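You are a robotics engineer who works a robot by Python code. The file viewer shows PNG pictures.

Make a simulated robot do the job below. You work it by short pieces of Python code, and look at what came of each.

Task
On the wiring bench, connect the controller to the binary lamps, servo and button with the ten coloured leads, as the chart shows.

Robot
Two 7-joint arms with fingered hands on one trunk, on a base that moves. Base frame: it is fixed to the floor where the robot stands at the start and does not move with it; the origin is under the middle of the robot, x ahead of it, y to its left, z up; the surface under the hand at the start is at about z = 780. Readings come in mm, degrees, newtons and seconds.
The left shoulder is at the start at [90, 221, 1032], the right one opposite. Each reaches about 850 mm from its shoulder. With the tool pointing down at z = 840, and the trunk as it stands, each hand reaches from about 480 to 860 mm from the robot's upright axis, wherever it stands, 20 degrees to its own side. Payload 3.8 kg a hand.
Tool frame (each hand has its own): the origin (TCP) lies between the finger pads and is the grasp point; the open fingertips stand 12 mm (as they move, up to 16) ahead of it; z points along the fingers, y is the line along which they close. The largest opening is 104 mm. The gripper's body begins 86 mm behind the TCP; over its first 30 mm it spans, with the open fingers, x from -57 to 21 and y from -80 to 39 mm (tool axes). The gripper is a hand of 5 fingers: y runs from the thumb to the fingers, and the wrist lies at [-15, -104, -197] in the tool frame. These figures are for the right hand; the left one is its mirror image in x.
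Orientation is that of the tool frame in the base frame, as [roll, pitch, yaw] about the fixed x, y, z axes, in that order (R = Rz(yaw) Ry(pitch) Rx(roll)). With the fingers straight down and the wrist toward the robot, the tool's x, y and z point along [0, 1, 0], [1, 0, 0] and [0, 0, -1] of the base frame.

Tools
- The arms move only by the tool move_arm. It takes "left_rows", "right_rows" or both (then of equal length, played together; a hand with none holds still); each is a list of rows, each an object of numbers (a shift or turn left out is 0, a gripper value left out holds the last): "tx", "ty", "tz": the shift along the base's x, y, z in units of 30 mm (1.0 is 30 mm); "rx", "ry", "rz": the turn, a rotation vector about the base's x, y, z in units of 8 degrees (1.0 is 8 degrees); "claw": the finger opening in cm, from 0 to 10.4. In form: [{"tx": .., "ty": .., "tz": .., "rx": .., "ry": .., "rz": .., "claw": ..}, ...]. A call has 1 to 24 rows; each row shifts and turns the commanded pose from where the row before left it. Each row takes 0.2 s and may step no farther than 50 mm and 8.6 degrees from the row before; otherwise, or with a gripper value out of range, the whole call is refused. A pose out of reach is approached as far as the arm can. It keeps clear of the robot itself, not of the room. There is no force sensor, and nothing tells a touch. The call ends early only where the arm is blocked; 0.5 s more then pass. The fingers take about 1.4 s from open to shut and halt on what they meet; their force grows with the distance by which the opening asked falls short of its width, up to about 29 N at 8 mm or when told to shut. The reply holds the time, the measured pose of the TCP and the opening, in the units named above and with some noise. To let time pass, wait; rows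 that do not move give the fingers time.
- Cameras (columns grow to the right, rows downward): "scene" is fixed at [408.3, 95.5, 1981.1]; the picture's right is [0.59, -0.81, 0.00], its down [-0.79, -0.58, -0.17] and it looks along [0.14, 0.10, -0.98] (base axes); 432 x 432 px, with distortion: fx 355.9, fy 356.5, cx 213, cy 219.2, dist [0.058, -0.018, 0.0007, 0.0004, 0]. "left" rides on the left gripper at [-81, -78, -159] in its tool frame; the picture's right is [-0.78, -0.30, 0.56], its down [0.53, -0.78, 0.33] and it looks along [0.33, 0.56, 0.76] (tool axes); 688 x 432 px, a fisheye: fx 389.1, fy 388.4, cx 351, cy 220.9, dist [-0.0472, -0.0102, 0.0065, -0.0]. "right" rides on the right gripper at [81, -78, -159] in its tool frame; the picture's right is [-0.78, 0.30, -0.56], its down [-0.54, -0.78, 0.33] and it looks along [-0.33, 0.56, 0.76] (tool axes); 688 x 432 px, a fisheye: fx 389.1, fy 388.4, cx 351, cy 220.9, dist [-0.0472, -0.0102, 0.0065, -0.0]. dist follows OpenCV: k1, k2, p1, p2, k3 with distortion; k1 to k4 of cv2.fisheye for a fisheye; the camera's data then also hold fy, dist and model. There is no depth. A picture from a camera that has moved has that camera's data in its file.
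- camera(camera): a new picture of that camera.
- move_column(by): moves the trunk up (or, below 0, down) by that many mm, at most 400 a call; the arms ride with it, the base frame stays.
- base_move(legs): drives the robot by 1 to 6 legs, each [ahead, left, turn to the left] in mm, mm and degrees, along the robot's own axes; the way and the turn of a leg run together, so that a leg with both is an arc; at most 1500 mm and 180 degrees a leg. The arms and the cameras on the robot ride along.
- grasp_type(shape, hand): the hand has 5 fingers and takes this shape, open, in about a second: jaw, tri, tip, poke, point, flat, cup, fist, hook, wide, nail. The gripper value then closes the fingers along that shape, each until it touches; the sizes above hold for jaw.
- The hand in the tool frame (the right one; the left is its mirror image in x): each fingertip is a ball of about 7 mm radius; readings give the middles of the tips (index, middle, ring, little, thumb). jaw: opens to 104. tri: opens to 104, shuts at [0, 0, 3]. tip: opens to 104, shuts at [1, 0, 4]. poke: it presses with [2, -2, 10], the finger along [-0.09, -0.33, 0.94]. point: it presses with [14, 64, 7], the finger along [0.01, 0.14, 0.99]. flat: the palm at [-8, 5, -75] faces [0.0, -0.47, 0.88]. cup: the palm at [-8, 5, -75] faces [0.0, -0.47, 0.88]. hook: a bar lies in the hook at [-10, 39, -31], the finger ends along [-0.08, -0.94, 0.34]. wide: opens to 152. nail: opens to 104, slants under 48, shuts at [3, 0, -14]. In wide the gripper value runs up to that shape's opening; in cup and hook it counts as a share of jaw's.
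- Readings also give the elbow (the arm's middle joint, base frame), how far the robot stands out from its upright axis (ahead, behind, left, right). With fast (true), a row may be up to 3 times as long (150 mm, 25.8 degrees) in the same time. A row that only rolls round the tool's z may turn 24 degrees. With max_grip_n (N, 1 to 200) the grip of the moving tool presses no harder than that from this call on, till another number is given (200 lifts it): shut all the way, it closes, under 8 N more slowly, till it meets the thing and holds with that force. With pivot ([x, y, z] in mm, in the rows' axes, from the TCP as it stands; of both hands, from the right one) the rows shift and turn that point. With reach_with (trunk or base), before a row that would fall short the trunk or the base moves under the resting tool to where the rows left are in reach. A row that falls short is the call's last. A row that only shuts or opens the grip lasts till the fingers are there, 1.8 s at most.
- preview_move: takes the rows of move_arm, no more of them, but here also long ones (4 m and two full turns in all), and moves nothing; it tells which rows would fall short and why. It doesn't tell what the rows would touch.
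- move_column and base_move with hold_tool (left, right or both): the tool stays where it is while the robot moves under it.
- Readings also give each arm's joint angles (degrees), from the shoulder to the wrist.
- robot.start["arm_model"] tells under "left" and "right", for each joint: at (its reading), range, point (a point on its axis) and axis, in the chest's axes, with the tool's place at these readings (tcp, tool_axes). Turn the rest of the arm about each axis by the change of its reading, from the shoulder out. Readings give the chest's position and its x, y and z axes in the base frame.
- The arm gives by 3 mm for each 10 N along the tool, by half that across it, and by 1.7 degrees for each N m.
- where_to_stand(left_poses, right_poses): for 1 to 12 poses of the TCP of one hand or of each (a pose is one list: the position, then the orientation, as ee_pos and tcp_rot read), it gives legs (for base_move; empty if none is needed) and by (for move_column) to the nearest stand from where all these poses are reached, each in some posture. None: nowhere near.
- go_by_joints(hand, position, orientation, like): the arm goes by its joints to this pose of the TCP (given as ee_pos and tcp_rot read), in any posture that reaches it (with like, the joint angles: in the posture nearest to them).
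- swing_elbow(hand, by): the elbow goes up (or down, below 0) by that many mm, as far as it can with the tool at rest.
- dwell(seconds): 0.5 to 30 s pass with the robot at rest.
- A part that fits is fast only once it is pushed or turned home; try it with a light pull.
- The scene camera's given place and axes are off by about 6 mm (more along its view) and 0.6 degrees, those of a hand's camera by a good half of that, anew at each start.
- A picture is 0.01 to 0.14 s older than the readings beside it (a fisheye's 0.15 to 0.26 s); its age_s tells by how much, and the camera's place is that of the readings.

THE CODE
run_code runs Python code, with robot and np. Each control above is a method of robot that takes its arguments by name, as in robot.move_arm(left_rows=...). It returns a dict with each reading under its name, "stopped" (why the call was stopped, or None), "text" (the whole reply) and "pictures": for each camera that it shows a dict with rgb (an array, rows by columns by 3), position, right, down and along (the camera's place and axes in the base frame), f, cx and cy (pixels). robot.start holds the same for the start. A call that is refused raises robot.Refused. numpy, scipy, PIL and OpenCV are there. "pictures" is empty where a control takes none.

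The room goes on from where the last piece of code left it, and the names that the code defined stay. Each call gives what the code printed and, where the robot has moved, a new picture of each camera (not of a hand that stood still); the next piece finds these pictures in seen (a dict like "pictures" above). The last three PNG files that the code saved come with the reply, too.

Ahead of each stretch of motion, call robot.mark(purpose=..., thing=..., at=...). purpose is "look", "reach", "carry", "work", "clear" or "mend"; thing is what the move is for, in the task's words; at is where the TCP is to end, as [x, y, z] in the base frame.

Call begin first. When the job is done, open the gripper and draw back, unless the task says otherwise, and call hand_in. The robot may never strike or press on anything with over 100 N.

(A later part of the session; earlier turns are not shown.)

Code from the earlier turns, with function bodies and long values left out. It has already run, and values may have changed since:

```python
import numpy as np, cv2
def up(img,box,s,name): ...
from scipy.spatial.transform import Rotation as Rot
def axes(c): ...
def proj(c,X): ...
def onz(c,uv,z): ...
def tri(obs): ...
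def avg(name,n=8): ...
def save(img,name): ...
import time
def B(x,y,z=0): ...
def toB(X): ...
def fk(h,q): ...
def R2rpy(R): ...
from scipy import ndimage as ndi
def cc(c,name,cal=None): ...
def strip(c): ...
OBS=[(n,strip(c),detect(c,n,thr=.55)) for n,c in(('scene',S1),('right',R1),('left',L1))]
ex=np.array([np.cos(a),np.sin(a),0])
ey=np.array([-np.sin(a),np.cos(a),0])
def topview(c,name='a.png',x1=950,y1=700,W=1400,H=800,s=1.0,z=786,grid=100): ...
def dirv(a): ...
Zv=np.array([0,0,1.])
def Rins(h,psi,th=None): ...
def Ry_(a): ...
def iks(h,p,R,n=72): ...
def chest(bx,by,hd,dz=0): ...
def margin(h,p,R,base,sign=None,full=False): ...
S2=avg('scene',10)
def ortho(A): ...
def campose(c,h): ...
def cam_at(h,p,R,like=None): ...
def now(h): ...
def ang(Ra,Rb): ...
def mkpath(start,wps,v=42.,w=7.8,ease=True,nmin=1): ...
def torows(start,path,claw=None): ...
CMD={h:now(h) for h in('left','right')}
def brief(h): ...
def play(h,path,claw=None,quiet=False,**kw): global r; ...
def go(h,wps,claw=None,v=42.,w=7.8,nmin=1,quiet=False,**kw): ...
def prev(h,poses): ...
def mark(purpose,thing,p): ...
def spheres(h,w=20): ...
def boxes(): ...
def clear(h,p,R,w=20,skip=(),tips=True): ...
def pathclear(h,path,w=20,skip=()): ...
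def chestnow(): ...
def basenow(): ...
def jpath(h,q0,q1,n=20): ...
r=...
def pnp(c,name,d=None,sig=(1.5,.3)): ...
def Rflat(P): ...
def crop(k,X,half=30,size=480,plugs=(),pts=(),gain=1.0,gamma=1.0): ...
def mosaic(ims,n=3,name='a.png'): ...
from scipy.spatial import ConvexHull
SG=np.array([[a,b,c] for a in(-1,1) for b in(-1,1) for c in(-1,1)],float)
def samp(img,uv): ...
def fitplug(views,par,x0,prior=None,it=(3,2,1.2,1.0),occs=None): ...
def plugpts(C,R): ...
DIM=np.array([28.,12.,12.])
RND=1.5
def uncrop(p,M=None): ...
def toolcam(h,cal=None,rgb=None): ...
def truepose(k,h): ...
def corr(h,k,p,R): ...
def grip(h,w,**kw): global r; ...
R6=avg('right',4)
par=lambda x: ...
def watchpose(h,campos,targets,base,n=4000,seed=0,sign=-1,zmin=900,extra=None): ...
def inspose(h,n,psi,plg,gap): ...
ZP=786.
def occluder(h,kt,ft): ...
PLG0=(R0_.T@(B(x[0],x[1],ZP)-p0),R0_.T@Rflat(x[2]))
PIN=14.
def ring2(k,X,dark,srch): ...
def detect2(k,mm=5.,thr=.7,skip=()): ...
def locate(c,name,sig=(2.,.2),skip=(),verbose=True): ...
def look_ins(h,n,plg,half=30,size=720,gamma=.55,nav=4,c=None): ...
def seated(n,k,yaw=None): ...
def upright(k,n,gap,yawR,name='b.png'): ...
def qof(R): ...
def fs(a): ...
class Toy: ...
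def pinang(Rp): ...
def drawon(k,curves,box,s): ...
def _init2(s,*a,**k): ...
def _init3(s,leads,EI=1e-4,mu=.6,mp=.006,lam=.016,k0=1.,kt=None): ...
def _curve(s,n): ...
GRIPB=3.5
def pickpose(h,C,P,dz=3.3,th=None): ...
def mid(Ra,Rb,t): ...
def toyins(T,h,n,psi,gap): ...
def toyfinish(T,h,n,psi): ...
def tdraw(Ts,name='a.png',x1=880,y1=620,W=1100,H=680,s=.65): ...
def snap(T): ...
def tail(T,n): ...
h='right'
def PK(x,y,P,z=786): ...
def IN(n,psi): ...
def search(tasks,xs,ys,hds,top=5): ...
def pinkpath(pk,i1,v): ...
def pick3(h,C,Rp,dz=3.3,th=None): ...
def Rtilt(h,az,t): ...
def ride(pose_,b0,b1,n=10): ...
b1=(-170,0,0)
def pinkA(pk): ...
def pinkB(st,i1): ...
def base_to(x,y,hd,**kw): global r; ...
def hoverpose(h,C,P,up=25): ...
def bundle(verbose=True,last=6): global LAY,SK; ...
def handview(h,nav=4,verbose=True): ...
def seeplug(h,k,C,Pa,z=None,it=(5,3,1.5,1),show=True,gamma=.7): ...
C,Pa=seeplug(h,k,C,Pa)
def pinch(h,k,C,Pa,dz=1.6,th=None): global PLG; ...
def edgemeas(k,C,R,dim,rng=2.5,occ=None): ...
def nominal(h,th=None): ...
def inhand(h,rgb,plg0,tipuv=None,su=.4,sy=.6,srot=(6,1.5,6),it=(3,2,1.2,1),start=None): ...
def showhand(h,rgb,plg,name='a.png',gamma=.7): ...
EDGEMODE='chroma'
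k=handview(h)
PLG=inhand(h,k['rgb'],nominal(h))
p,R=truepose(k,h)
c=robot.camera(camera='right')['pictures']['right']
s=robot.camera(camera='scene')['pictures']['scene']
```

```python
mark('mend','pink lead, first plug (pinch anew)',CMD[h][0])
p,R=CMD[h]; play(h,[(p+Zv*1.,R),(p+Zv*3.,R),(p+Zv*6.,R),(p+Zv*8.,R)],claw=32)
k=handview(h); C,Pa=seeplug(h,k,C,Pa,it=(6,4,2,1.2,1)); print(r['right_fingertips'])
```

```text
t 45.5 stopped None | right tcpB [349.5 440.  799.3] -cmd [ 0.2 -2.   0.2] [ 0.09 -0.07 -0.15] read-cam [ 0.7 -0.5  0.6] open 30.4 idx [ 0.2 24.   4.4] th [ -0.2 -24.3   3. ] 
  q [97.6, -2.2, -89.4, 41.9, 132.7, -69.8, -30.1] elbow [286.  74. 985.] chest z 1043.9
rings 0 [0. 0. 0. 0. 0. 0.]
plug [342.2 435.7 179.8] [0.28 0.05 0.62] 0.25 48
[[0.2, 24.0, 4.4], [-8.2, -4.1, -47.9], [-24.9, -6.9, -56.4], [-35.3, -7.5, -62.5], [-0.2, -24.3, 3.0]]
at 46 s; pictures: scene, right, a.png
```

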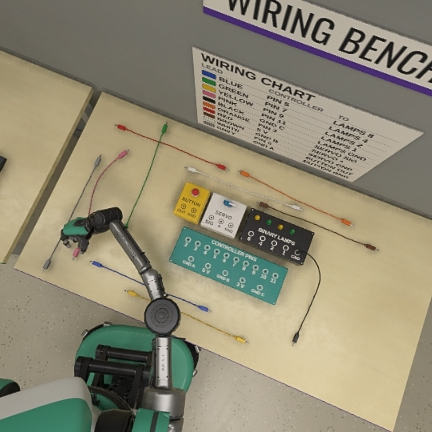

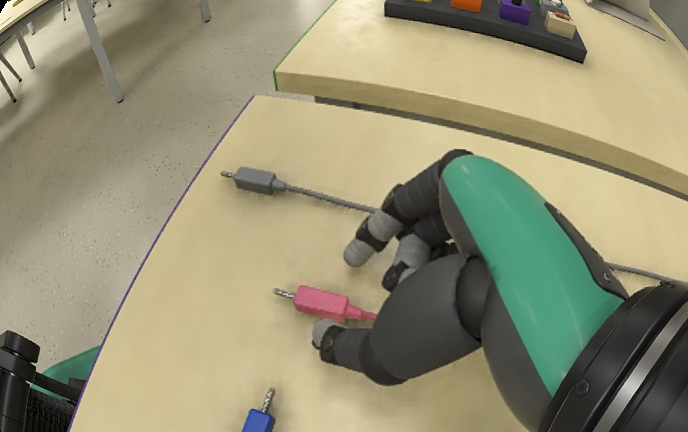

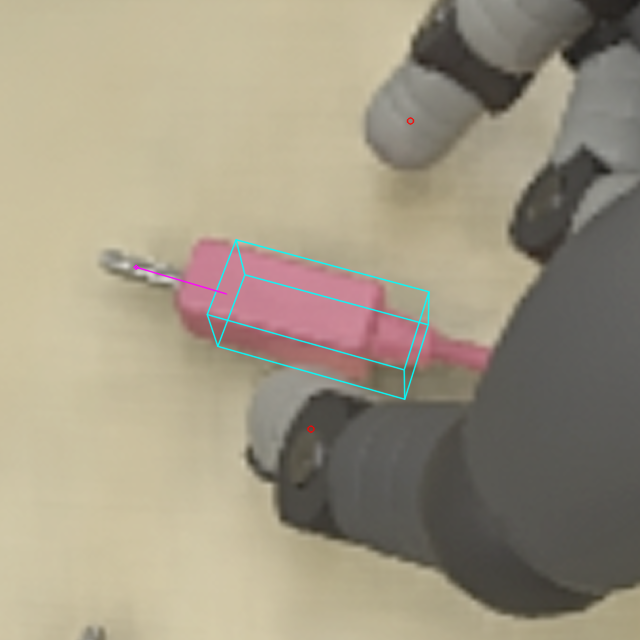

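```python
def colmask(img,col):
    f=img.astype(np.float32); hsv=cv2.cvtColor(img,cv2.COLOR_RGB2HSV).astype(np.float32); H,S,Vv=hsv[...,0]*2,hsv[...,1]/255,hsv[...,2]/255
    hue=dict(pink=(342,18,.25),yellow=(46,9,.55),green=(130,28,.35),blue=(228,20,.3),red=(2,12,.5),orange=(22,9,.6),brown=(20,14,.4))
    if col in hue:
        h0,w,s0=hue[col]; m=(np.abs((H-h0+180)%360-180)<w)&(S>s0)
        if col=='brown': m&=Vv<.55
        return m.astype(np.float32)
    if col=='black': return (Vv<.33).astype(np.float32)
    if col=='grey': return ((S<.16)&(Vv<.68)&(Vv>.25)).astype(np.float32)
    return ((S<.16)&(Vv>.6)).astype(np.float32)
def coarse(k,col,C,Pa,z,rad=14,dP=25):
    m=cv2.GaussianBlur(colmask(k['rgb'],col),(0,0),.8); b=toB(C); best=(-9,)
    ins=np.array([[a,c,0] for a in np.linspace(-11,11,7) for c in(-4,0,4)]+[[-19,0,0]]*2,float); outs=np.array([[a,c,0] for a in np.linspace(-11,11,5) for c in(-11,11)]+[[a,c,0] for a in(-20,19) for c in(-7,7)]*2+[[19,0,0]]*2,float)
    g=np.array([[x,y] for x in np.arange(-rad,rad+1,1.) for y in np.arange(-rad,rad+1,1.)]); cen=(b[0]+g[:,:1])*ex+(b[1]+g[:,1:])*ey+Zv*z
    for P in np.arange(Pa-dP,Pa+dP+1,2.5):
        Rp=Rflat(P); f=lambda L:(lambda uv:ndi.map_coordinates(m,[uv[...,1],uv[...,0]],order=1))(proj(k,cen[:,None]+(L@Rp.T)[None])).mean(1)
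        sc=f(ins)-f(outs); sc-=1e-4*(g**2).sum(1)**.5; i=np.where(sc>sc.max()-.01)[0]
        if sc.max()>best[0]: best=(sc.max(),cen[i].mean(0),P)
    return best[1],best[2]
def findplug(h,k,col,C,Pa,z=None,rad=14,dP=25):
    global EDGEMODE
    z=ZP if z is None else z; EDGEMODE='rgb' if col in('black','grey') else 'chroma'
    C,Pa=coarse(k,col,C,Pa,z,rad,dP); return seeplug(h,k,C,Pa,z,it=(2.5,1.5,1,1))
C,Pa=findplug(h,k,'pink',C,Pa)
def descend(h,k,C,Pa,dz=4.2,th=None,pose=None):
    p,R=corr(h,k,*(pose or pickpose(h,C,Pa,dz,th))); st=CMD[h]; hh=st[0][2]-p[2]
    path=[]
    if hh>20: path+=[((st[0]+p+Zv*13)/2,mid(st[1],R,.6)),(p+Zv*13,R)]
    else: path+=[(p+Zv*hh*.9,R)]
    path+=[(p+Zv*min(5,hh*.5),R),(p+Zv*1.5,R),(p,R)]; play(h,path)
descend(h,k,C,Pa)
grip(h,0,max_grip_n=6)
k=handview(h); PLG=inhand(h,k['rgb'],nominal(h)); showhand(h,k['rgb'],PLG,'b.png')
p,R=truepose(k,h); ft=np.array(r['right_fingertips']); print(toB(p+R@PLG[0]),toB(p),'tips z',(p+R@ft[0])[2],(p+R@ft[4])[2])
```

```text
plug [336.7 435.8 179.4] [0.11 0.05 0.48] 0.31 68
t 46.8 stopped None | right tcpB [342.9 435.9 792.7] -cmd [ 0.8 -1.2  0.9] [0.15 0.08 0.05] read-cam [0.8 0.1 0.6] open 30.5 idx [ 0.2 24.   4.4] th [ -0.2 -24.3   3. ] 
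  q [96.8, 0.1, -89.5, 46.1, 131.8, -68.0, -29.0] elbow [288.  59. 983.] chest z 1043.9
t 47.6 stopped None | right tcpB [342.9 435.8 792.5] -cmd [ 0.7 -1.4  0.7] [0.07 0.07 0.05] read-cam [0.8 0.  0.7] open 13.1 idx [ 0.3 12.9  4.3] th [  1.5 -17.1   3.4] 
  q [96.8, 0.1, -89.6, 46.1, 131.8, -68.0, -28.9] elbow [288.  59. 983.] chest z 1043.9
rings 0 [0. 0. 0. 0. 0. 0.]
inhand [ 0.7  0.2 -0.  -5.9  0.3  1.5] res 0.16 41
[336.25675892 435.87434479 786.50562605] [342.51610273 436.52301528 792.2295252 ] tips z 788.929748058328 790.3652963459368
at 48 s; pictures: scene, right, a.png, b.png
```

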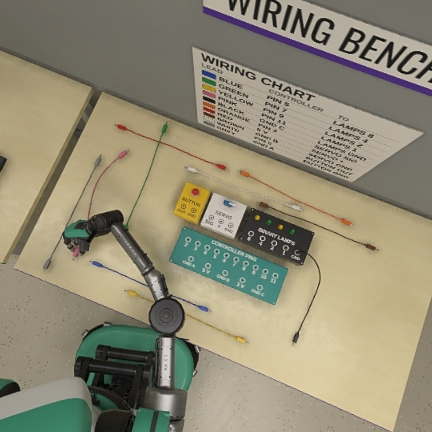

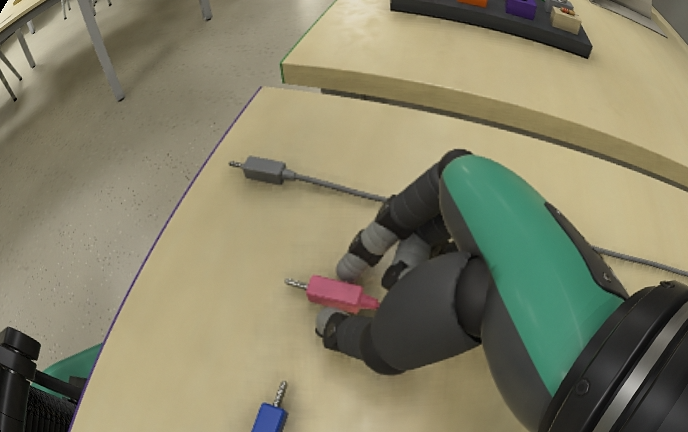

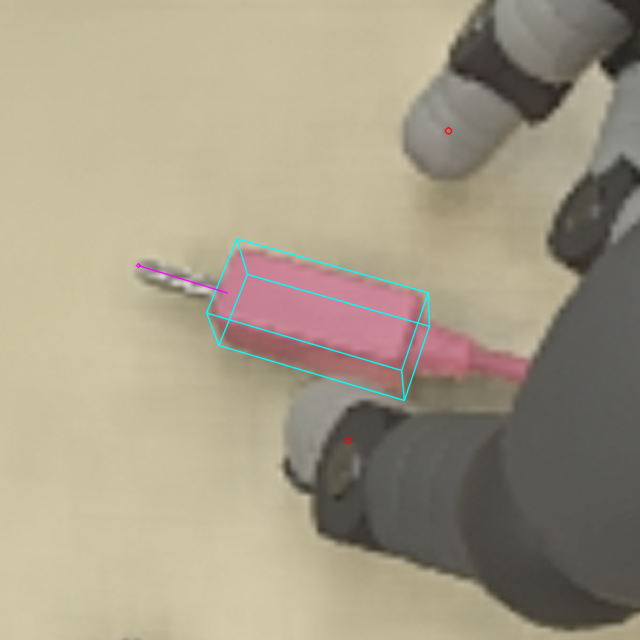

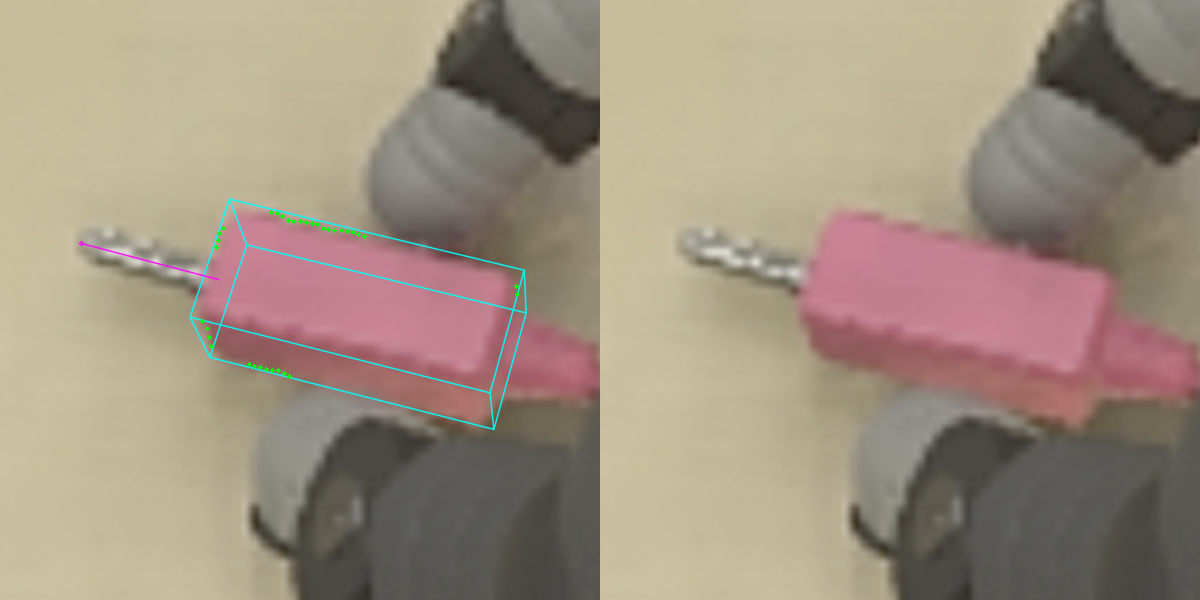

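```python
grip(h,0,max_grip_n=15)
k=handview(h); PLG=inhand(h,k['rgb'],nominal(h)); showhand(h,k['rgb'],PLG,'b.png')
p,R=truepose(k,h); ft=np.array(r['right_fingertips']); print(toB(p+R@PLG[0]),toB(p),'tips z',(p+R@ft[0])[2],(p+R@ft[4])[2]); print(r['text'])
```

```text
t 48.5 stopped None | right tcpB [342.7 436.  792.3] -cmd [ 0.5 -1.2  0.5] [0.1  0.06 0.07] read-cam [0.8 0.1 0.7] open 5.7 idx [2.8 9.  3.6] th [  0.6 -13.    3.3] 
  q [96.8, 0.1, -89.6, 46.1, 131.8, -67.9, -28.9] elbow [288.  59. 983.] chest z 1043.9
rings 0 [0. 0. 0. 0. 0. 0.]
inhand [ 0.5  1.7 -0.  -4.3  0.2  3.7] res 0.13 34
[336.34215181 434.47912036 786.30838039] [342.42723873 436.57764944 792.04131676] tips z 790.7807254129926 789.7253262679797
clock: 48.5
left_ee_pos: [-94.7, 713.1, 1095.4]
left_tcp_rot: [-180.0, 0.0, 119.2]
left_opening: 104.1
left_shape: tip
left_fingertips: [[-0.2, 58.1, 1.9], [8.7, -4.4, -46.6], [25.0, -6.9, -54.8], [35.6, -8.7, -61.0], [0.0, -59.9, 2.0]]
left_joint angles: [6.3, 79.0, 71.8, 106.7, 89.5, -115.2, 6.9]
left_elbow: [-328.0, 608.1, 1000.5]
right_ee_pos: [221.6, 509.0, 793.0]
right_tcp_rot: [180.0, -36.0, -165.8]
right_opening: 5.7
right_shape: tip
right_fingertips: [[2.8, 9.0, 3.6], [-8.2, -3.6, -51.3], [-24.7, -6.8, -58.4], [-36.1, -7.7, -64.7], [0.6, -13.0, 3.3]]
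right_joint angles: [96.8, 0.1, -89.6, 46.1, 131.8, -67.9, -28.9]
right_elbow: [263.7, 130.1, 983.2]
right joints allow a turn about the tool's z of: [100.0, -10.0]
trunk travel left (down, up): [-123.0, 333.0]
robot x, y, heading: [-161.9, 114.5, 29.5]
stands out: [682.0, 363.0, 568.0, 339.0]
chest position: [-115.2, 139.1, 1043.9]
chest axes: [[0.8361, 0.47, -0.283], [-0.4901, 0.8717, -0.0001], [0.2466, 0.1388, 0.9591]]
at 48 s; pictures: scene, b.png
```

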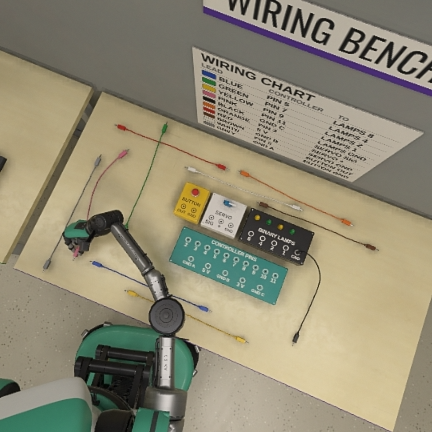

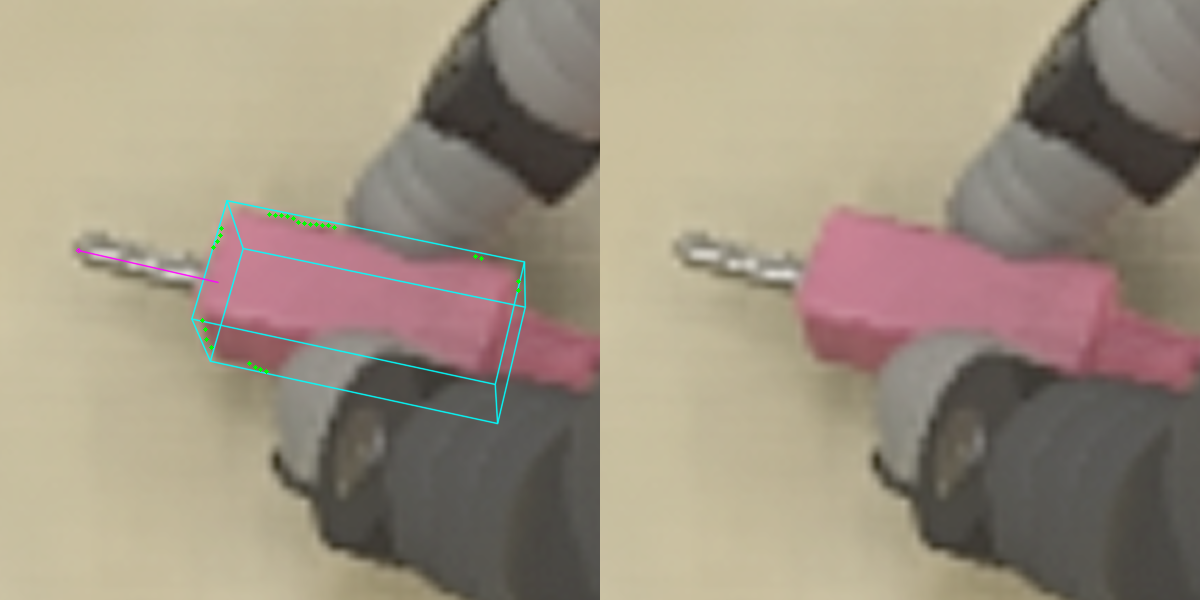

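```python
mark('carry','pink lead, first plug to LAMPS 1',SK['L1']+Zv*45)
PLGg=PLG; st=CMD[h]
path=mkpath(st,[(st[0]+B(5,0,50),st[1]),(B(400,430,1000),Rtilt(h,160,.3)),(B(375,410,1150),Rtilt(h,125,.55))],v=38); o=prev(h,path)
play(h,[(st[0]+Zv*4,st[1]),(st[0]+Zv*12,st[1])]+path[1:] if 0 else path)
k=handview(h); PLG=inhand(h,k['rgb'],nominal(h)); showhand(h,k['rgb'],PLG,'b.png')
```

```text
every row is in reach
t 51.6 stopped None | right tcpB [ 374.8  408.6 1149. ] -cmd [-0.2 -1.4 -1. ] [-0.05 -0.08  0.09] read-cam [0.  0.7 0.3] open 5.3 idx [2.3 9.3 5. ] th [  0.6 -13.    3.3] 
  q [151.8, -7.5, -96.0, 53.5, 100.0, -86.5, 36.2] elbow [ 195.   75. 1231.] chest z 1043.6
rings 1 [0. 0. 0. 0. 0. 0.]
inhand [ 1.3  1.5 -0.  -5.9 -0.1  0.1] res 0.21 36
at 52 s; pictures: scene, right, b.png
```

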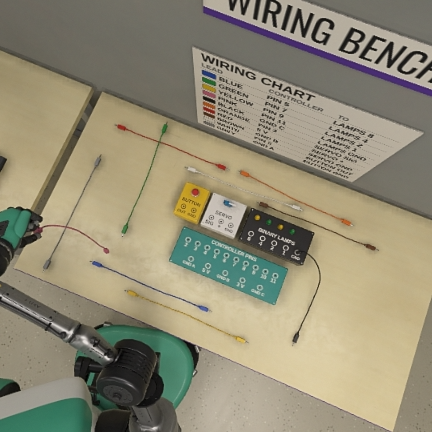

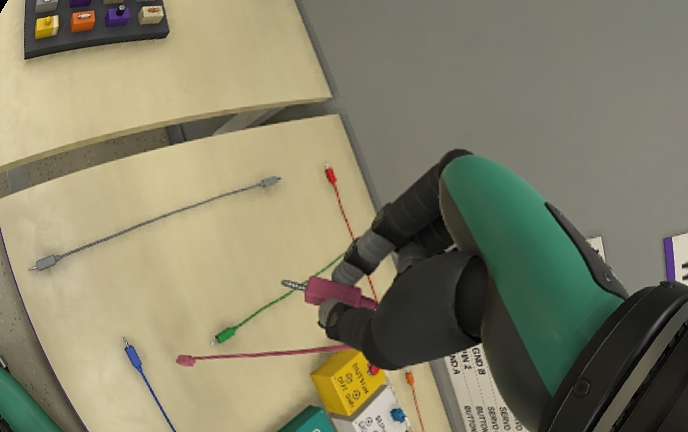

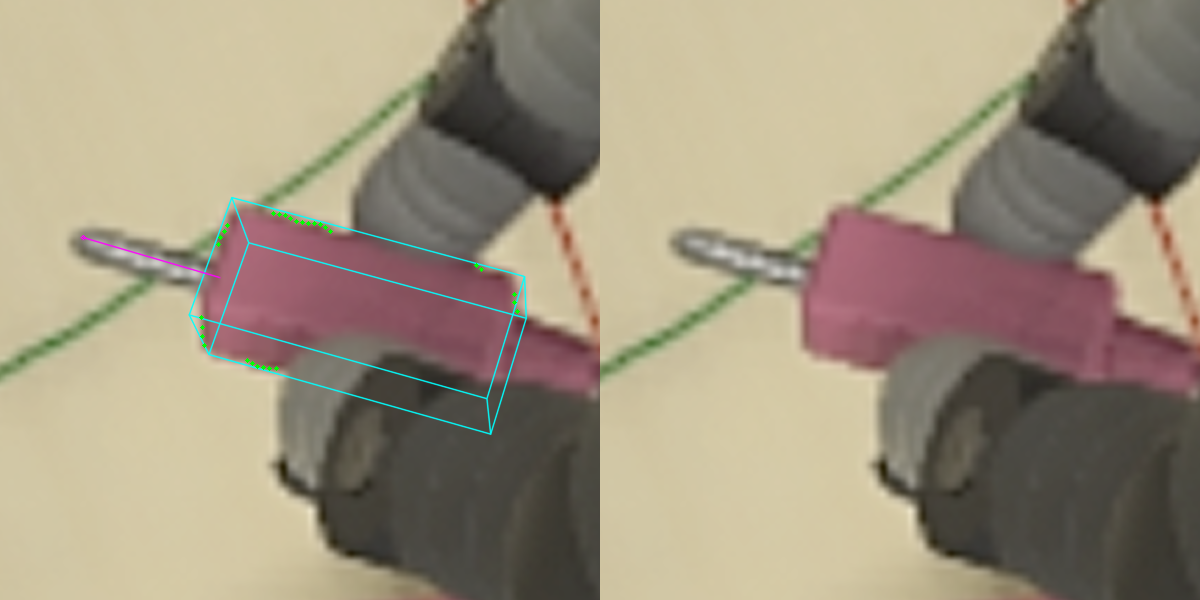

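```python
PINKg=k['rgb']
X,e=tri([(cc(seen['scene'],'scene'),np.array([106.5,251.])),(k,np.array([185.,360.]))]); print('tail',toB(X).round(0),e)
base_to(*b1)
k=handview(h); s=avg('scene',2); print(toB(CMD[h][0]).round(0))
PLG=inhand(h,k['rgb'],nominal(h)); showhand(h,k['rgb'],PLG,'b.png')
```

```text
tail [379. 331. 831.] [array([-0. , -0.1]), array([-0.1,  0.1])]
base [-169.9   -5.4   -0.2] None 56.2
rings 19 [ 0.7   1.2  -0.33  0.09  0.13  0.05]
[ 382.  120. 1150.]
inhand [ 1.2  1.6  0.1 19.7  0.1  3.1] res 0.23 37
at 58 s; pictures: scene, right, left, b.png
```

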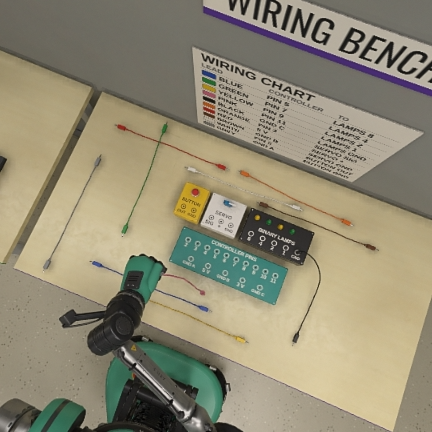

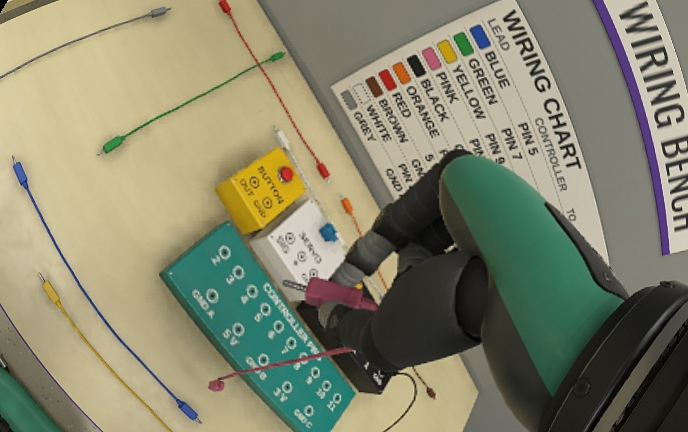

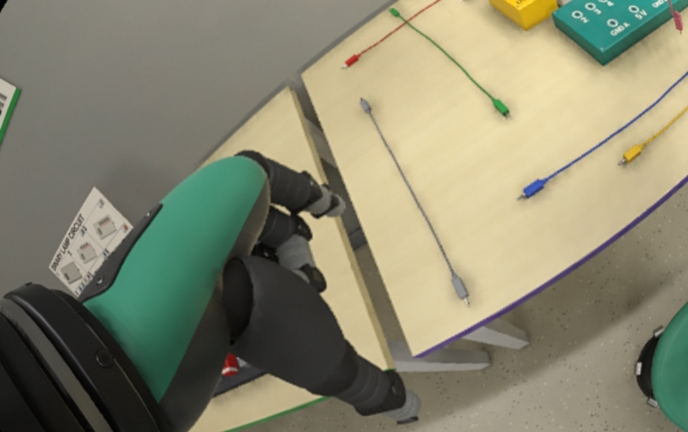

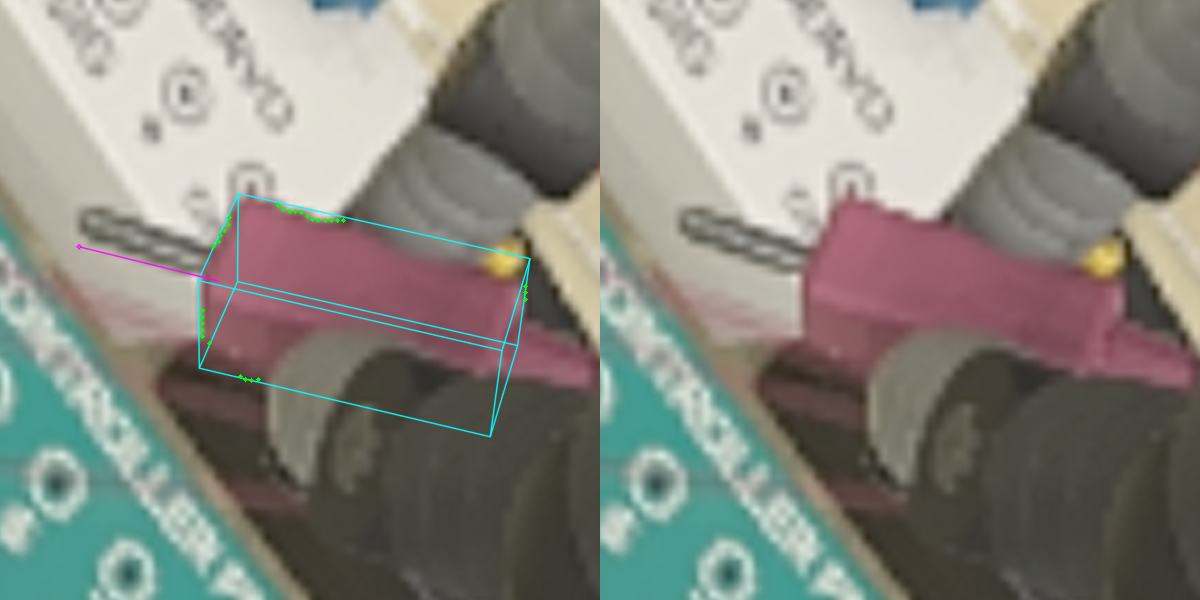

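```python
ks=cc(S2,'scene')
for i in range(10):
    rr=robot.camera(camera='scene'); im=rr['pictures']['scene']['rgb']; m=colmask(im,'pink'); ys,xs=np.nonzero(m[260:320,180:240]); 
    if len(xs): j=np.argsort(xs+ys)[-6:]; print(rr['taken'] if i==0 else '',toB(onz(ks,np.array([xs[j].mean()+180,ys[j].mean()+260]),830)).round(0),end=' ')
    time.sleep(.1)
st=CMD[h]; i1=inspose(h,'L1',125,PLGg,12)
pb=mkpath(st,[(B(300,-160,1140),Rtilt(h,100,.55)),(B(315,-188,1060),Rtilt(h,100,.6)),(B(440,-165,950),mid(Rtilt(h,100,.6),i1[1],.6)),(i1[0]+B(-45,25,12),i1[1]),i1],v=36)
print(len(pb),pathclear(h,pb,12)); o=prev(h,pb[::2])
```

```text
[395.  43. 830.]  [395.  46. 830.]  [398.  51. 830.]  [399.  53. 830.]  [399.  55. 830.]  [399.  55. 830.] 22 (23.6, 'plugLG', 5, 21)
every row is in reach
at 63 s; pictures: scene
```

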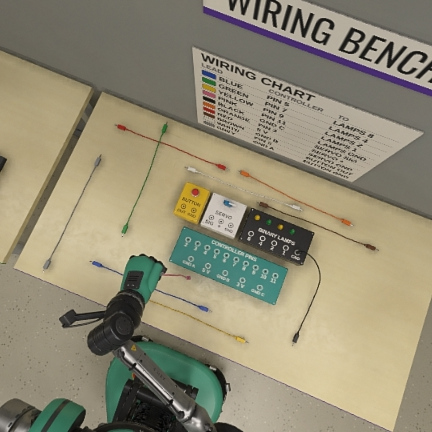

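```python
Ra=Rtilt(h,100,.55)
p1=mkpath(st,[(B(298,-168,1142),Ra)],v=36)
p2=[(B(298,-170,z),Ra) for z in(1137,1132,1127,1121,1113,1102)]
p3=mkpath(p2[-1],[(B(325,-185,1045),Rtilt(h,100,.6)),(B(440,-165,950),mid(Rtilt(h,100,.6),i1[1],.6)),(i1[0]+B(-45,25,12),i1[1]),i1],v=38)
play(h,p1+p2+p3)
k=handview(h); PLG=inhand(h,k['rgb'],PLGg,srot=(6,6,6)); showhand(h,k['rgb'],PLG,'b.png',gamma=.6)
```

```text
t 69.9 stopped None | right tcpB [ 602.5 -193.9  882.5] -cmd [-1.6 -3.1  0.6] [ 0.01 -0.16  0.12] read-cam [ 1.  -0.2 -0. ] open 5.7 idx [2.2 8.6 3.6] th [  2.4 -13.    2.3] 
  q [121.9, 28.8, -117.2, 80.3, 37.2, -52.8, 28.6] elbow [ 184. -346. 1090.] chest z 1042.4
rings 8 [ 0.4   0.66 -0.39 -0.01  0.02 -0.14]
inhand [  0.9  -0.3   0.   -3.4 -13.3  -0.6] res 0.12 31
at 70 s; pictures: scene, right, b.png
```

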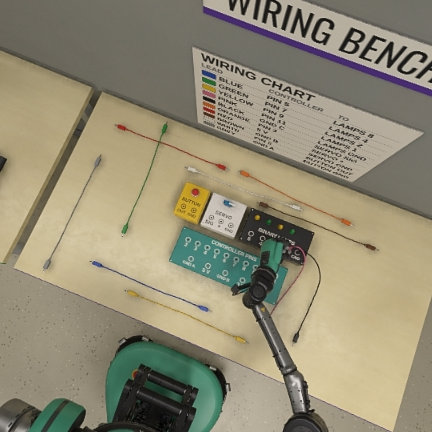

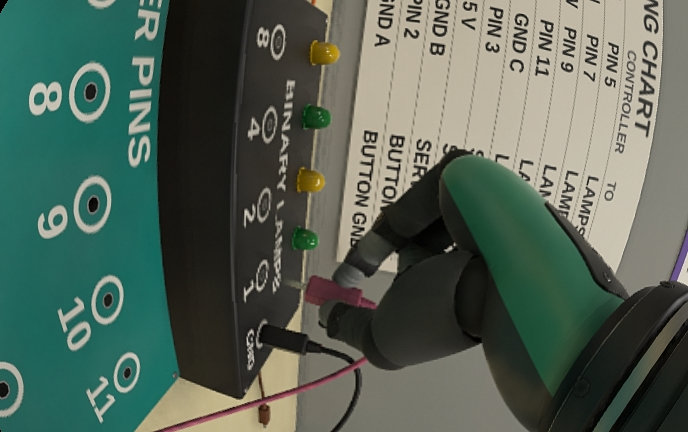

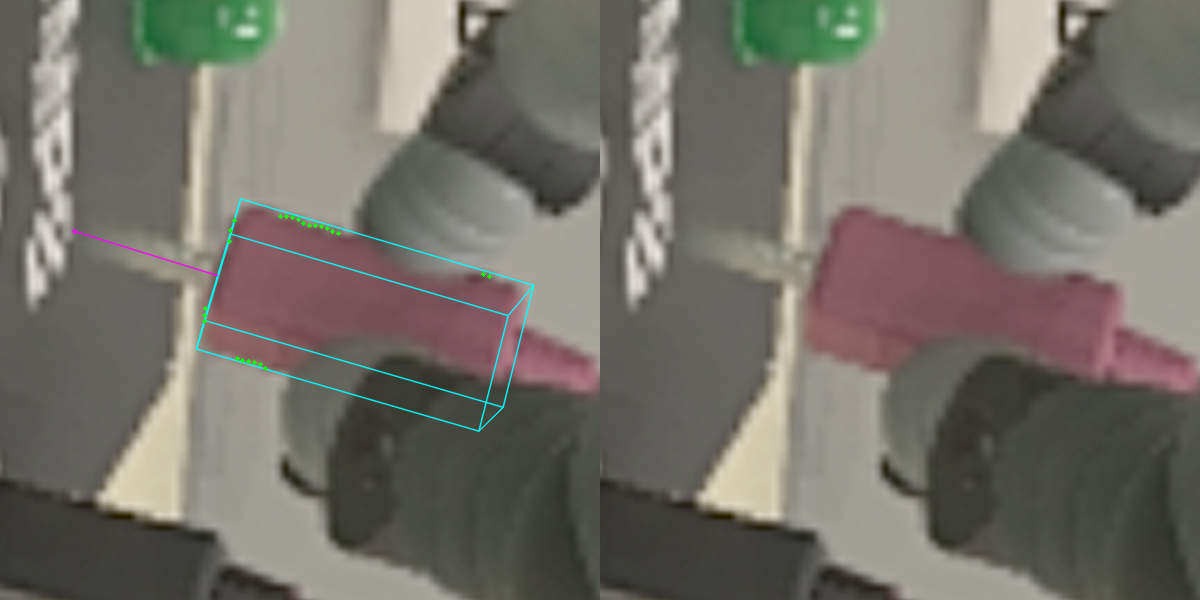

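```python
k=handview(h,10); res={}
for EDGEMODE in('rgb','chroma'):
    for nm,img,g in(('now',k['rgb'],PLGg),('grasp',R6['rgb'],PLG0)):
        if nm=='grasp': continue
        res[EDGEMODE]=inhand(h,img,g,srot=(8,15,8),it=(2,1.2,.8,.8),start=np.array([.9,-.3,0,-3,-8,0]))
        C_,R_=res[EDGEMODE]; p,R=truepose(k,h); print(EDGEMODE,'tip-socket',toB(p+R@(C_+R_[:,0]*28)-SK['L1']).round(1),toB(R@R_[:,0]).round(3))
EDGEMODE='rgb'; PLG=inhand(h,k['rgb'],PLGg,srot=(8,15,8),it=(2,1.2,.8,.8),start=np.array([.9,-.3,0,-3,-8,0]))
kt=toolcam(h,rgb=k['rgb']); X=PLG[0]+PLG[1][:,0]*14; im=crop(kt,X,17,680,plugs=[PLG],gamma=.55)
for u in fitplug.ms[0][2]: cv2.circle(im,tuple(int(v) for v in u*crop.M[0,0]+crop.M[:,2]),2,(0,255,0),-1)
im2=crop(kt,X,17,680); im2=np.clip((im2.astype(float)-20)*2.6,0,255).astype(np.uint8); save(np.hstack([im,im2]),'a.png')
```

```text
rings 8 [ 0.39  0.67 -0.39 -0.01  0.02 -0.14]
inhand [  1.5  -0.4   0.   -0.8 -22.8   3.3] res 0.25 34
rgb tip-socket [-9.1  5.5 13.7] [-0.29   0.26  -0.921]
inhand [  0.7  -0.2   0.   -2.6 -10.5  -1.4] res 0.13 31
chroma tip-socket [-3.9  2.4 12.7] [-0.099  0.152 -0.983]
inhand [  1.5  -0.4   0.   -0.8 -22.8   3.3] res 0.25 34
at 70 s; pictures: a.png
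```

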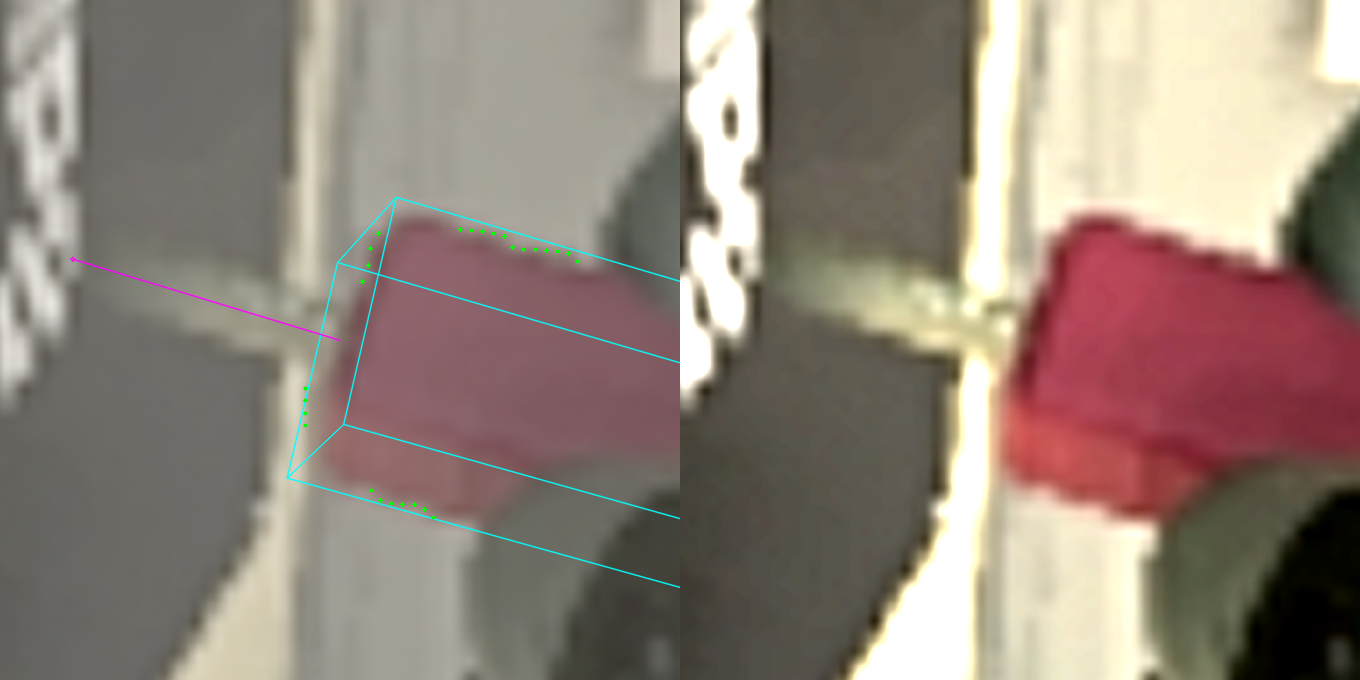

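```python
def armspheres(h,p,R,base,q=None,w=30):
    S=spheres(h,w); C=p+S[:,:3]@R.T; rad=S[:,3]
    if q is None: m,q,el=margin(h,p,R,base,-1,True)
    if q is None: return C,rad
    cp,cr=chest(*base); pts=fk(h,q)[2]@cr.T+cp; t=np.linspace(0,1,7)[:,None]
    return np.vstack([C,pts[3]*(1-t)+pts[5]*t,pts[1]*(1-t)+pts[3]*t]),np.r_[rad,[55,35,32,32,32,35,45],[60]*7]
def gap(a,b): return (np.linalg.norm(a[0][:,None]-b[0][None],axis=2)-a[1][:,None]-b[1][None]).min()
bn=basenow(); ypk=pickpose(h,B(284,211,786),90); yi=(SK['L2']+Zv*45,Rins(h,125))
rp=[CMD[h],(SK['11']+Zv*45,Rins(h,140)),yi,(SK['9']+Zv*45,Rins(h,140)),(SK['9']+Zv*100+dirv(140)*60,Rins(h,140)),(SK['L2']+Zv*80+dirv(125)*50,Rins(h,125)),ypk,(ypk[0]+Zv*80,ypk[1]),(B(420,-30,900),mid(ypk[1],yi[1],.6))]
RS=[armspheres(h,p,R,bn) for p,R in rp]; RS=(np.vstack([x[0] for x in RS]),np.concatenate([x[1] for x in RS]))
tg=[SK[n]+Zv*z for n in('L1','L2','L4','11','9','7','GC') for z in(0,45)]; cand=[]
for cp in(B(520,260,960),B(550,270,980),B(580,290,980),B(540,300,940),B(570,310,960),B(600,320,1000)):
    o=watchpose('left',cp,tg,bn,n=1200,zmin=870); o=[(gap(armspheres('left',x[1],x[2],bn,x[3]),RS),)+x for x in o]; o.sort(key=lambda x:-min(x[0],70)-x[1]*1.5)
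    for x in o[:2]: cand.append(x); print(len(cand)-1,toB(cp).round(0),'gap',round(x[0]),'margin',round(x[1]),toB(x[2]).round(0),R2rpy(x[3]).round(0),x[4].round(0))
```

```text
0 [520. 260. 960.] gap 50 margin 38 [446.  83. 933.] [ -79.  -13. -161.] [ 76.  44. -48.  78. 123. -77. 127.]
1 [520. 260. 960.] gap 52 margin 30 [457.  78. 934.] [ -88.  -28. -152.] [ 92.  46. -68.  75. 133. -75. 142.]
2 [550. 270. 980.] gap 73 margin 33 [471. 101. 927.] [ -89.  -14. -160.] [ 91.  42. -65.  67. 127. -82. 124.]
3 [550. 270. 980.] gap 71 margin 32 [461. 103. 936.] [ -81.   -6. -167.] [ 86.  42. -59.  67. 129. -83. 112.]
4 [580. 290. 980.] gap 100 margin 28 [490. 128. 921.] [ -87.   -8. -166.] [ 99.  38. -76.  52. 136. -86. 105.]
5 [580. 290. 980.] gap 96 margin 25 [490. 125. 934.] [ -88.  -16. -164.] [100.  37. -77.  50. 137. -90. 114.]
6 [540. 300. 940.] gap 64 margin 29 [467. 120. 948.] [ -73.  -25. -162.] [ 79.  41. -48.  65. 132. -86. 130.]
7 [540. 300. 940.] gap 63 margin 30 [467. 121. 926.] [ -83.  -28. -158.] [ 87.  43. -60.  65. 133. -85. 132.]
8 [570. 310. 960.] gap 89 margin 25 [484. 140. 925.] [ -85.  -18. -163.] [ 95.  40. -71.  53. 136. -90. 116.]
9 [570. 310. 960.] gap 88 margin 23 [483. 139. 933.] [ -84.  -22. -162.] [ 96.  39. -72.  51. 138. -92. 119.]
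10 [ 600.  320. 1000.] gap 82 margin 26 [519. 162. 922.] [ -93.   -4. -164.] [106.  34. -87.  39. 138. -89.  98.]
11 [ 600.  320. 1000.] gap 76 margin 24 [516. 166. 918.] [ -96.   -8. -163.] [109.  33. -93.  38. 140. -91. 101.]
at 70 s; pictures: none, as the robot has not moved
```

```python
hl='left'; WP=(cand[2][2],cand[2][3]); st=CMD[hl]
path=mkpath(st,[(B(420,260,1010),mid(st[1],WP[1],.7)),WP]); print(len(path),pathclear(hl,path,100),[int(margin(hl,p,R,bn,-1)) for p,R in path]); o=prev(hl,path)
if 'every row' in o['text']:
    mark('look','pin of the pink plug over LAMPS 1 (side view)',WP[0])
    play(hl,path,claw=[max(104-7*i,36) for i in range(len(path))])
    kl=handview(hl,6); save(crop(kl,SK['L1']+Zv*20,70,900,pts=[SK['L1']],gamma=.6),'a.png')
```

```text
19 (33.5, 'ctrl', 2, 18) [28, 28, 28, 27, 25, 25, 22, 21, 20, 18, 18, 18, 19, 20, 21, 24, 28, 32, 33]
every row is in reach
t 75.0 stopped None | left tcpB [471.2 101.2 927.8] -cmd [0.3 0.1 0.8] [0.12 0.03 0.14] read-cam [ 0.5 -0.4 -0.9] open 35.2 idx [-0.6 25.2  4.2] th [  0.5 -26.6   3.1] 
  q [-59.0, 137.0, 65.2, 68.8, 162.0, -69.8, 108.5] elbow [ 152.  399. 1075.] chest z 1040.9
rings 22 [-1.5  -0.54  0.83  0.02  0.   -0.12]
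at 75 s; pictures: scene, left, a.png
```

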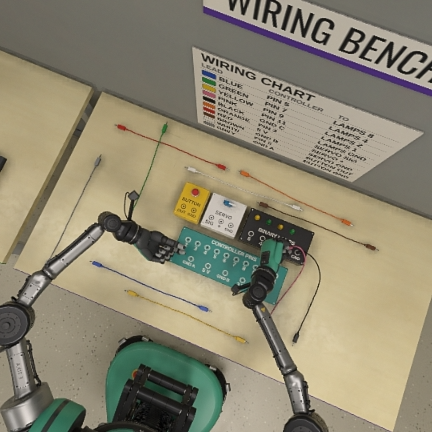

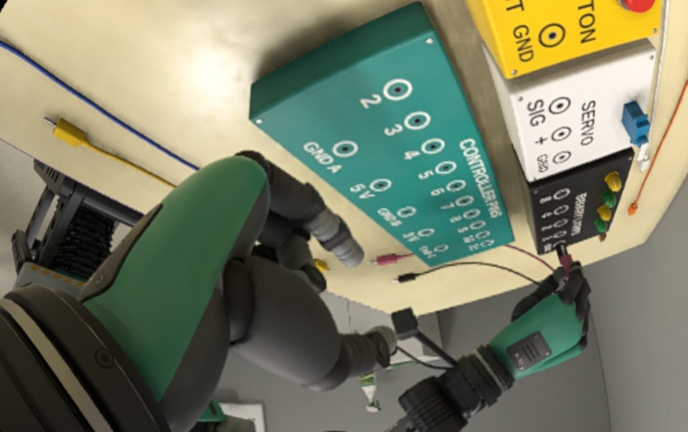

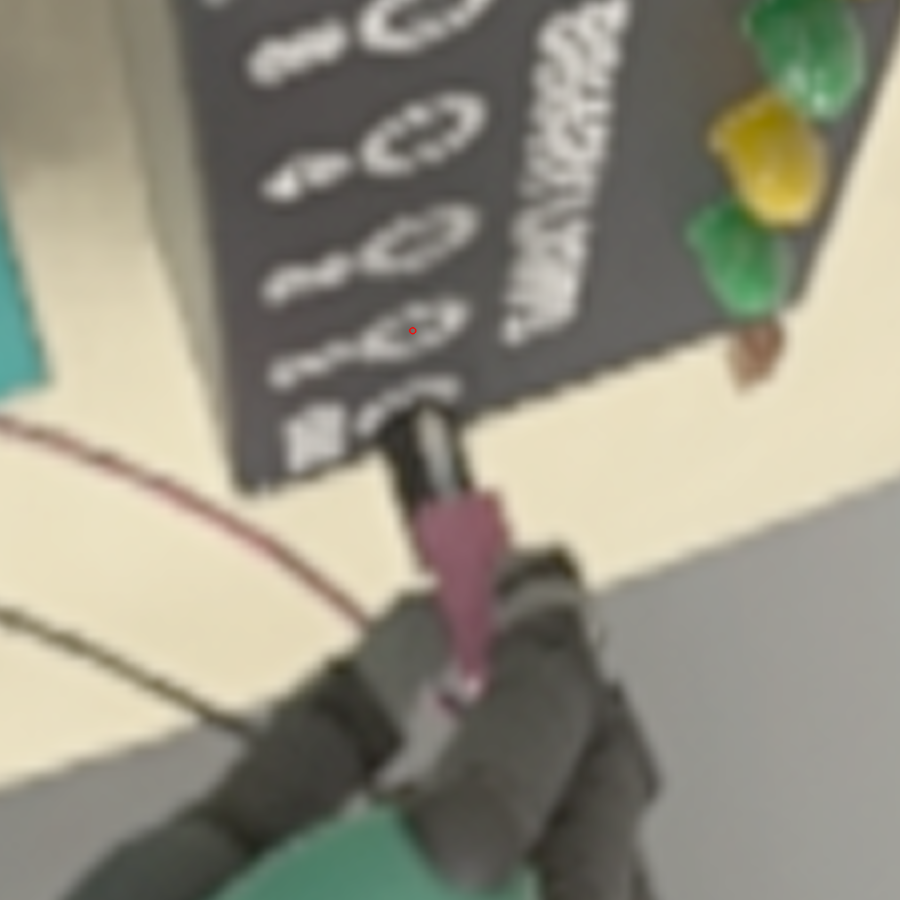

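```python
OBS.append(('left',strip(handview.raw),locate.d))
def occworld(k,h,p,R,ft,Cw):
    s=1 if h=='right' else -1; i=np.array(ft[0]); t=np.array(ft[4])
    Ss=[(i,7.5),(i+[1*s,7,-9],8.5),(i+[2*s,14,-18],9.),(i+[3*s,22,-28],10.),(t,8.5),(t+[0,-4,-10],10.),(t+[0,-8,-20],12.),(t+[0,-12,-30],14.)]; cs=[]
    for X,rr in Ss:
        Xw=p+R@X; D=np.linalg.norm(Xw-k['position'])
        if D<np.linalg.norm(Cw-k['position'])+5: cs.append((proj(k,Xw),rr*k['f']/D))
    return lambda u:any(np.linalg.norm(u-c)<rr for c,rr in cs)
def twoview(h,k,ko,plg0,start=None,tips=(),it=(3,2,1.2,1),show=True,n=None,gamma=.6,su=1.5):
    "plug pose in the tool frame from the hand's own camera k and the other hand's ko"
    p,R=truepose(k,h); ft=np.array(r[h+'_fingertips']); C0,R0=plg0; piv=np.array([-GRIPB,0,4.])
    def par(x):
        Q=Rot.from_rotvec(np.radians(x[3:])).as_matrix(); return p+R@(C0+R0@(x[:3]+piv-Q@piv)),R@R0@Q,DIM
    def prior(x):
        o=np.r_[x[0]/4,x[1]/1.5,x[2]/su,x[3:]/(8,12,8)]*2; C,Rp,_=par(x)
        for kk,uv,d in tips: o=np.r_[o,np.tile((proj(kk,C+Rp[:,0]*(DIM[0]/2+d))-uv)/.4,3)]
        return o
    Cw=p+R@C0; x,sd,e,m=fitplug([k,ko],par,np.zeros(6) if start is None else start,prior,it=it,occs=[occluder(h,toolcam(h),ft),occworld(ko,h,p,R,ft,Cw)])
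    C,Rp,_=par(x); tip=C+Rp[:,0]*(DIM[0]/2+PIN); twoview.x=x
    print('two views',x.round(1),'res',round(e,2),[0 if q is None else len(q[0]) for q in fitplug.ms],'axis',toB(Rp[:,0]).round(3),'tip-socket',None if n is None else toB(tip-SK[n]).round(2))
    if show:
        ims=[]; twoview.M=[]
        for kk,ms in zip((k,ko),fitplug.ms):
            X=C+Rp[:,0]*16; im=crop(kk,X,28,500,plugs=[(C,Rp)],pts=[] if n is None else [SK[n]],gamma=gamma); twoview.M.append(crop.M)
            if ms is not None:
                for u in ms[2]: cv2.circle(im,tuple(int(v) for v in u*crop.M[0,0]+crop.M[:,2]),1,(0,255,0),-1)
            ims+=[im,crop(kk,X,28,500,gamma=gamma)]
        mosaic(ims,2)
    return R.T@(C-p),R.T@Rp
k=handview(h,6); EDGEMODE='chroma'
PLG=twoview(h,k,kl,PLGg,start=np.array([.8,0,0,-3,-6,0]),n='L1')
```

```text
rings 8 [ 0.67  1.36 -0.84  0.    0.18  0.01]
two views [ -0.3   0.7   0.6  -5.  -10.8  -4.4] res 0.21 [26, 13] axis [-0.064  0.19  -0.98 ] tip-socket [-3.62  3.99 14.43]
at 75 s; pictures: a.png
```

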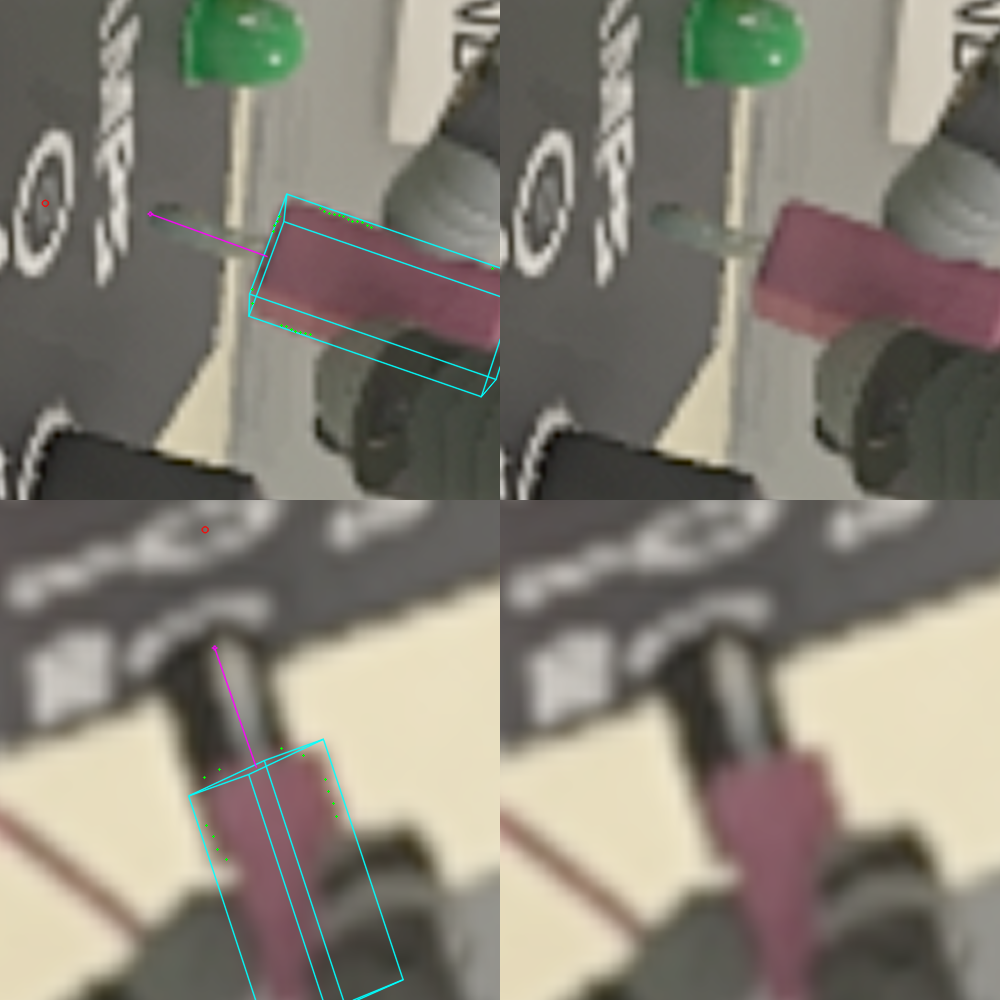

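```python
tips=[(k,uncrop((152,213),twoview.M[0]),14),(kl,uncrop((221,640),twoview.M[1]),14)]
PLG=twoview(h,k,kl,PLGg,start=twoview.x,tips=tips,it=(1.2,1),n='L1',show=False)
_sp=spheres
def spheres(h,w=20):
    S=_sp(h,w); S[-2]=[85*(1 if h=='right' else -1),-85,-168,22]; return S
tp=inspose(h,'L1',128,PLG,4); print(clear(h,tp[0]-Zv*18,tp[1],12,tips=False))
mark('carry','pink lead, first plug to LAMPS 1',tp[0])
tgt=corr(h,k,*tp); go(h,[tgt],v=5,w=4,nmin=4)
def both(h,nav=5):
    o='left' if h=='right' else 'right'; return handview(h,nav),handview(o,nav)
k,kl=both(h); PLG=twoview(h,k,kl,PLGg,start=twoview.x,it=(2,1.2,1),n='L1'); print('true-cmd',toB(truepose(k,h)[0]-CMD[h][0]).round(1))
```

```text
two views [-0.3  0.9  0.9 -4.5 -8.9 -5.3] res 0.17 [26, 13] axis [-0.029  0.176 -0.984] tip-socket [-2.85  3.65 14.4 ]
[(15.4, 'lamps', 1), (18.8, 'ctrl', 25), (27.7, 'leds', 2)]
t 76.3 stopped None | right tcpB [ 603.5 -192.1  870.2] -cmd [-2.1 -3.5 -0.9] [-0.19 -0.26  0.29] read-cam [1.1 1.1 0.4] open 4.5 idx [0.4 8.9 4.3] th [  1.7 -12.7   3.1] 
  q [121.3, 25.8, -121.7, 80.6, 30.3, -54.7, 28.2] elbow [ 189. -328. 1084.] chest z 1043.1
rings 9 [ 0.46  0.94 -0.93  0.03  0.22  0.08]
rings 22 [-1.    0.07  1.47  0.01 -0.03 -0.13]
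two views [ -0.4   0.5   1.1  -6.  -12.9  -1.6] res 0.22 [27, 15] axis [-0.095  0.003 -0.995] tip-socket [-3.87  1.04  2.7 ]
true-cmd [-2.  -1.9  1. ]
at 76 s; pictures: scene, right, a.png
```

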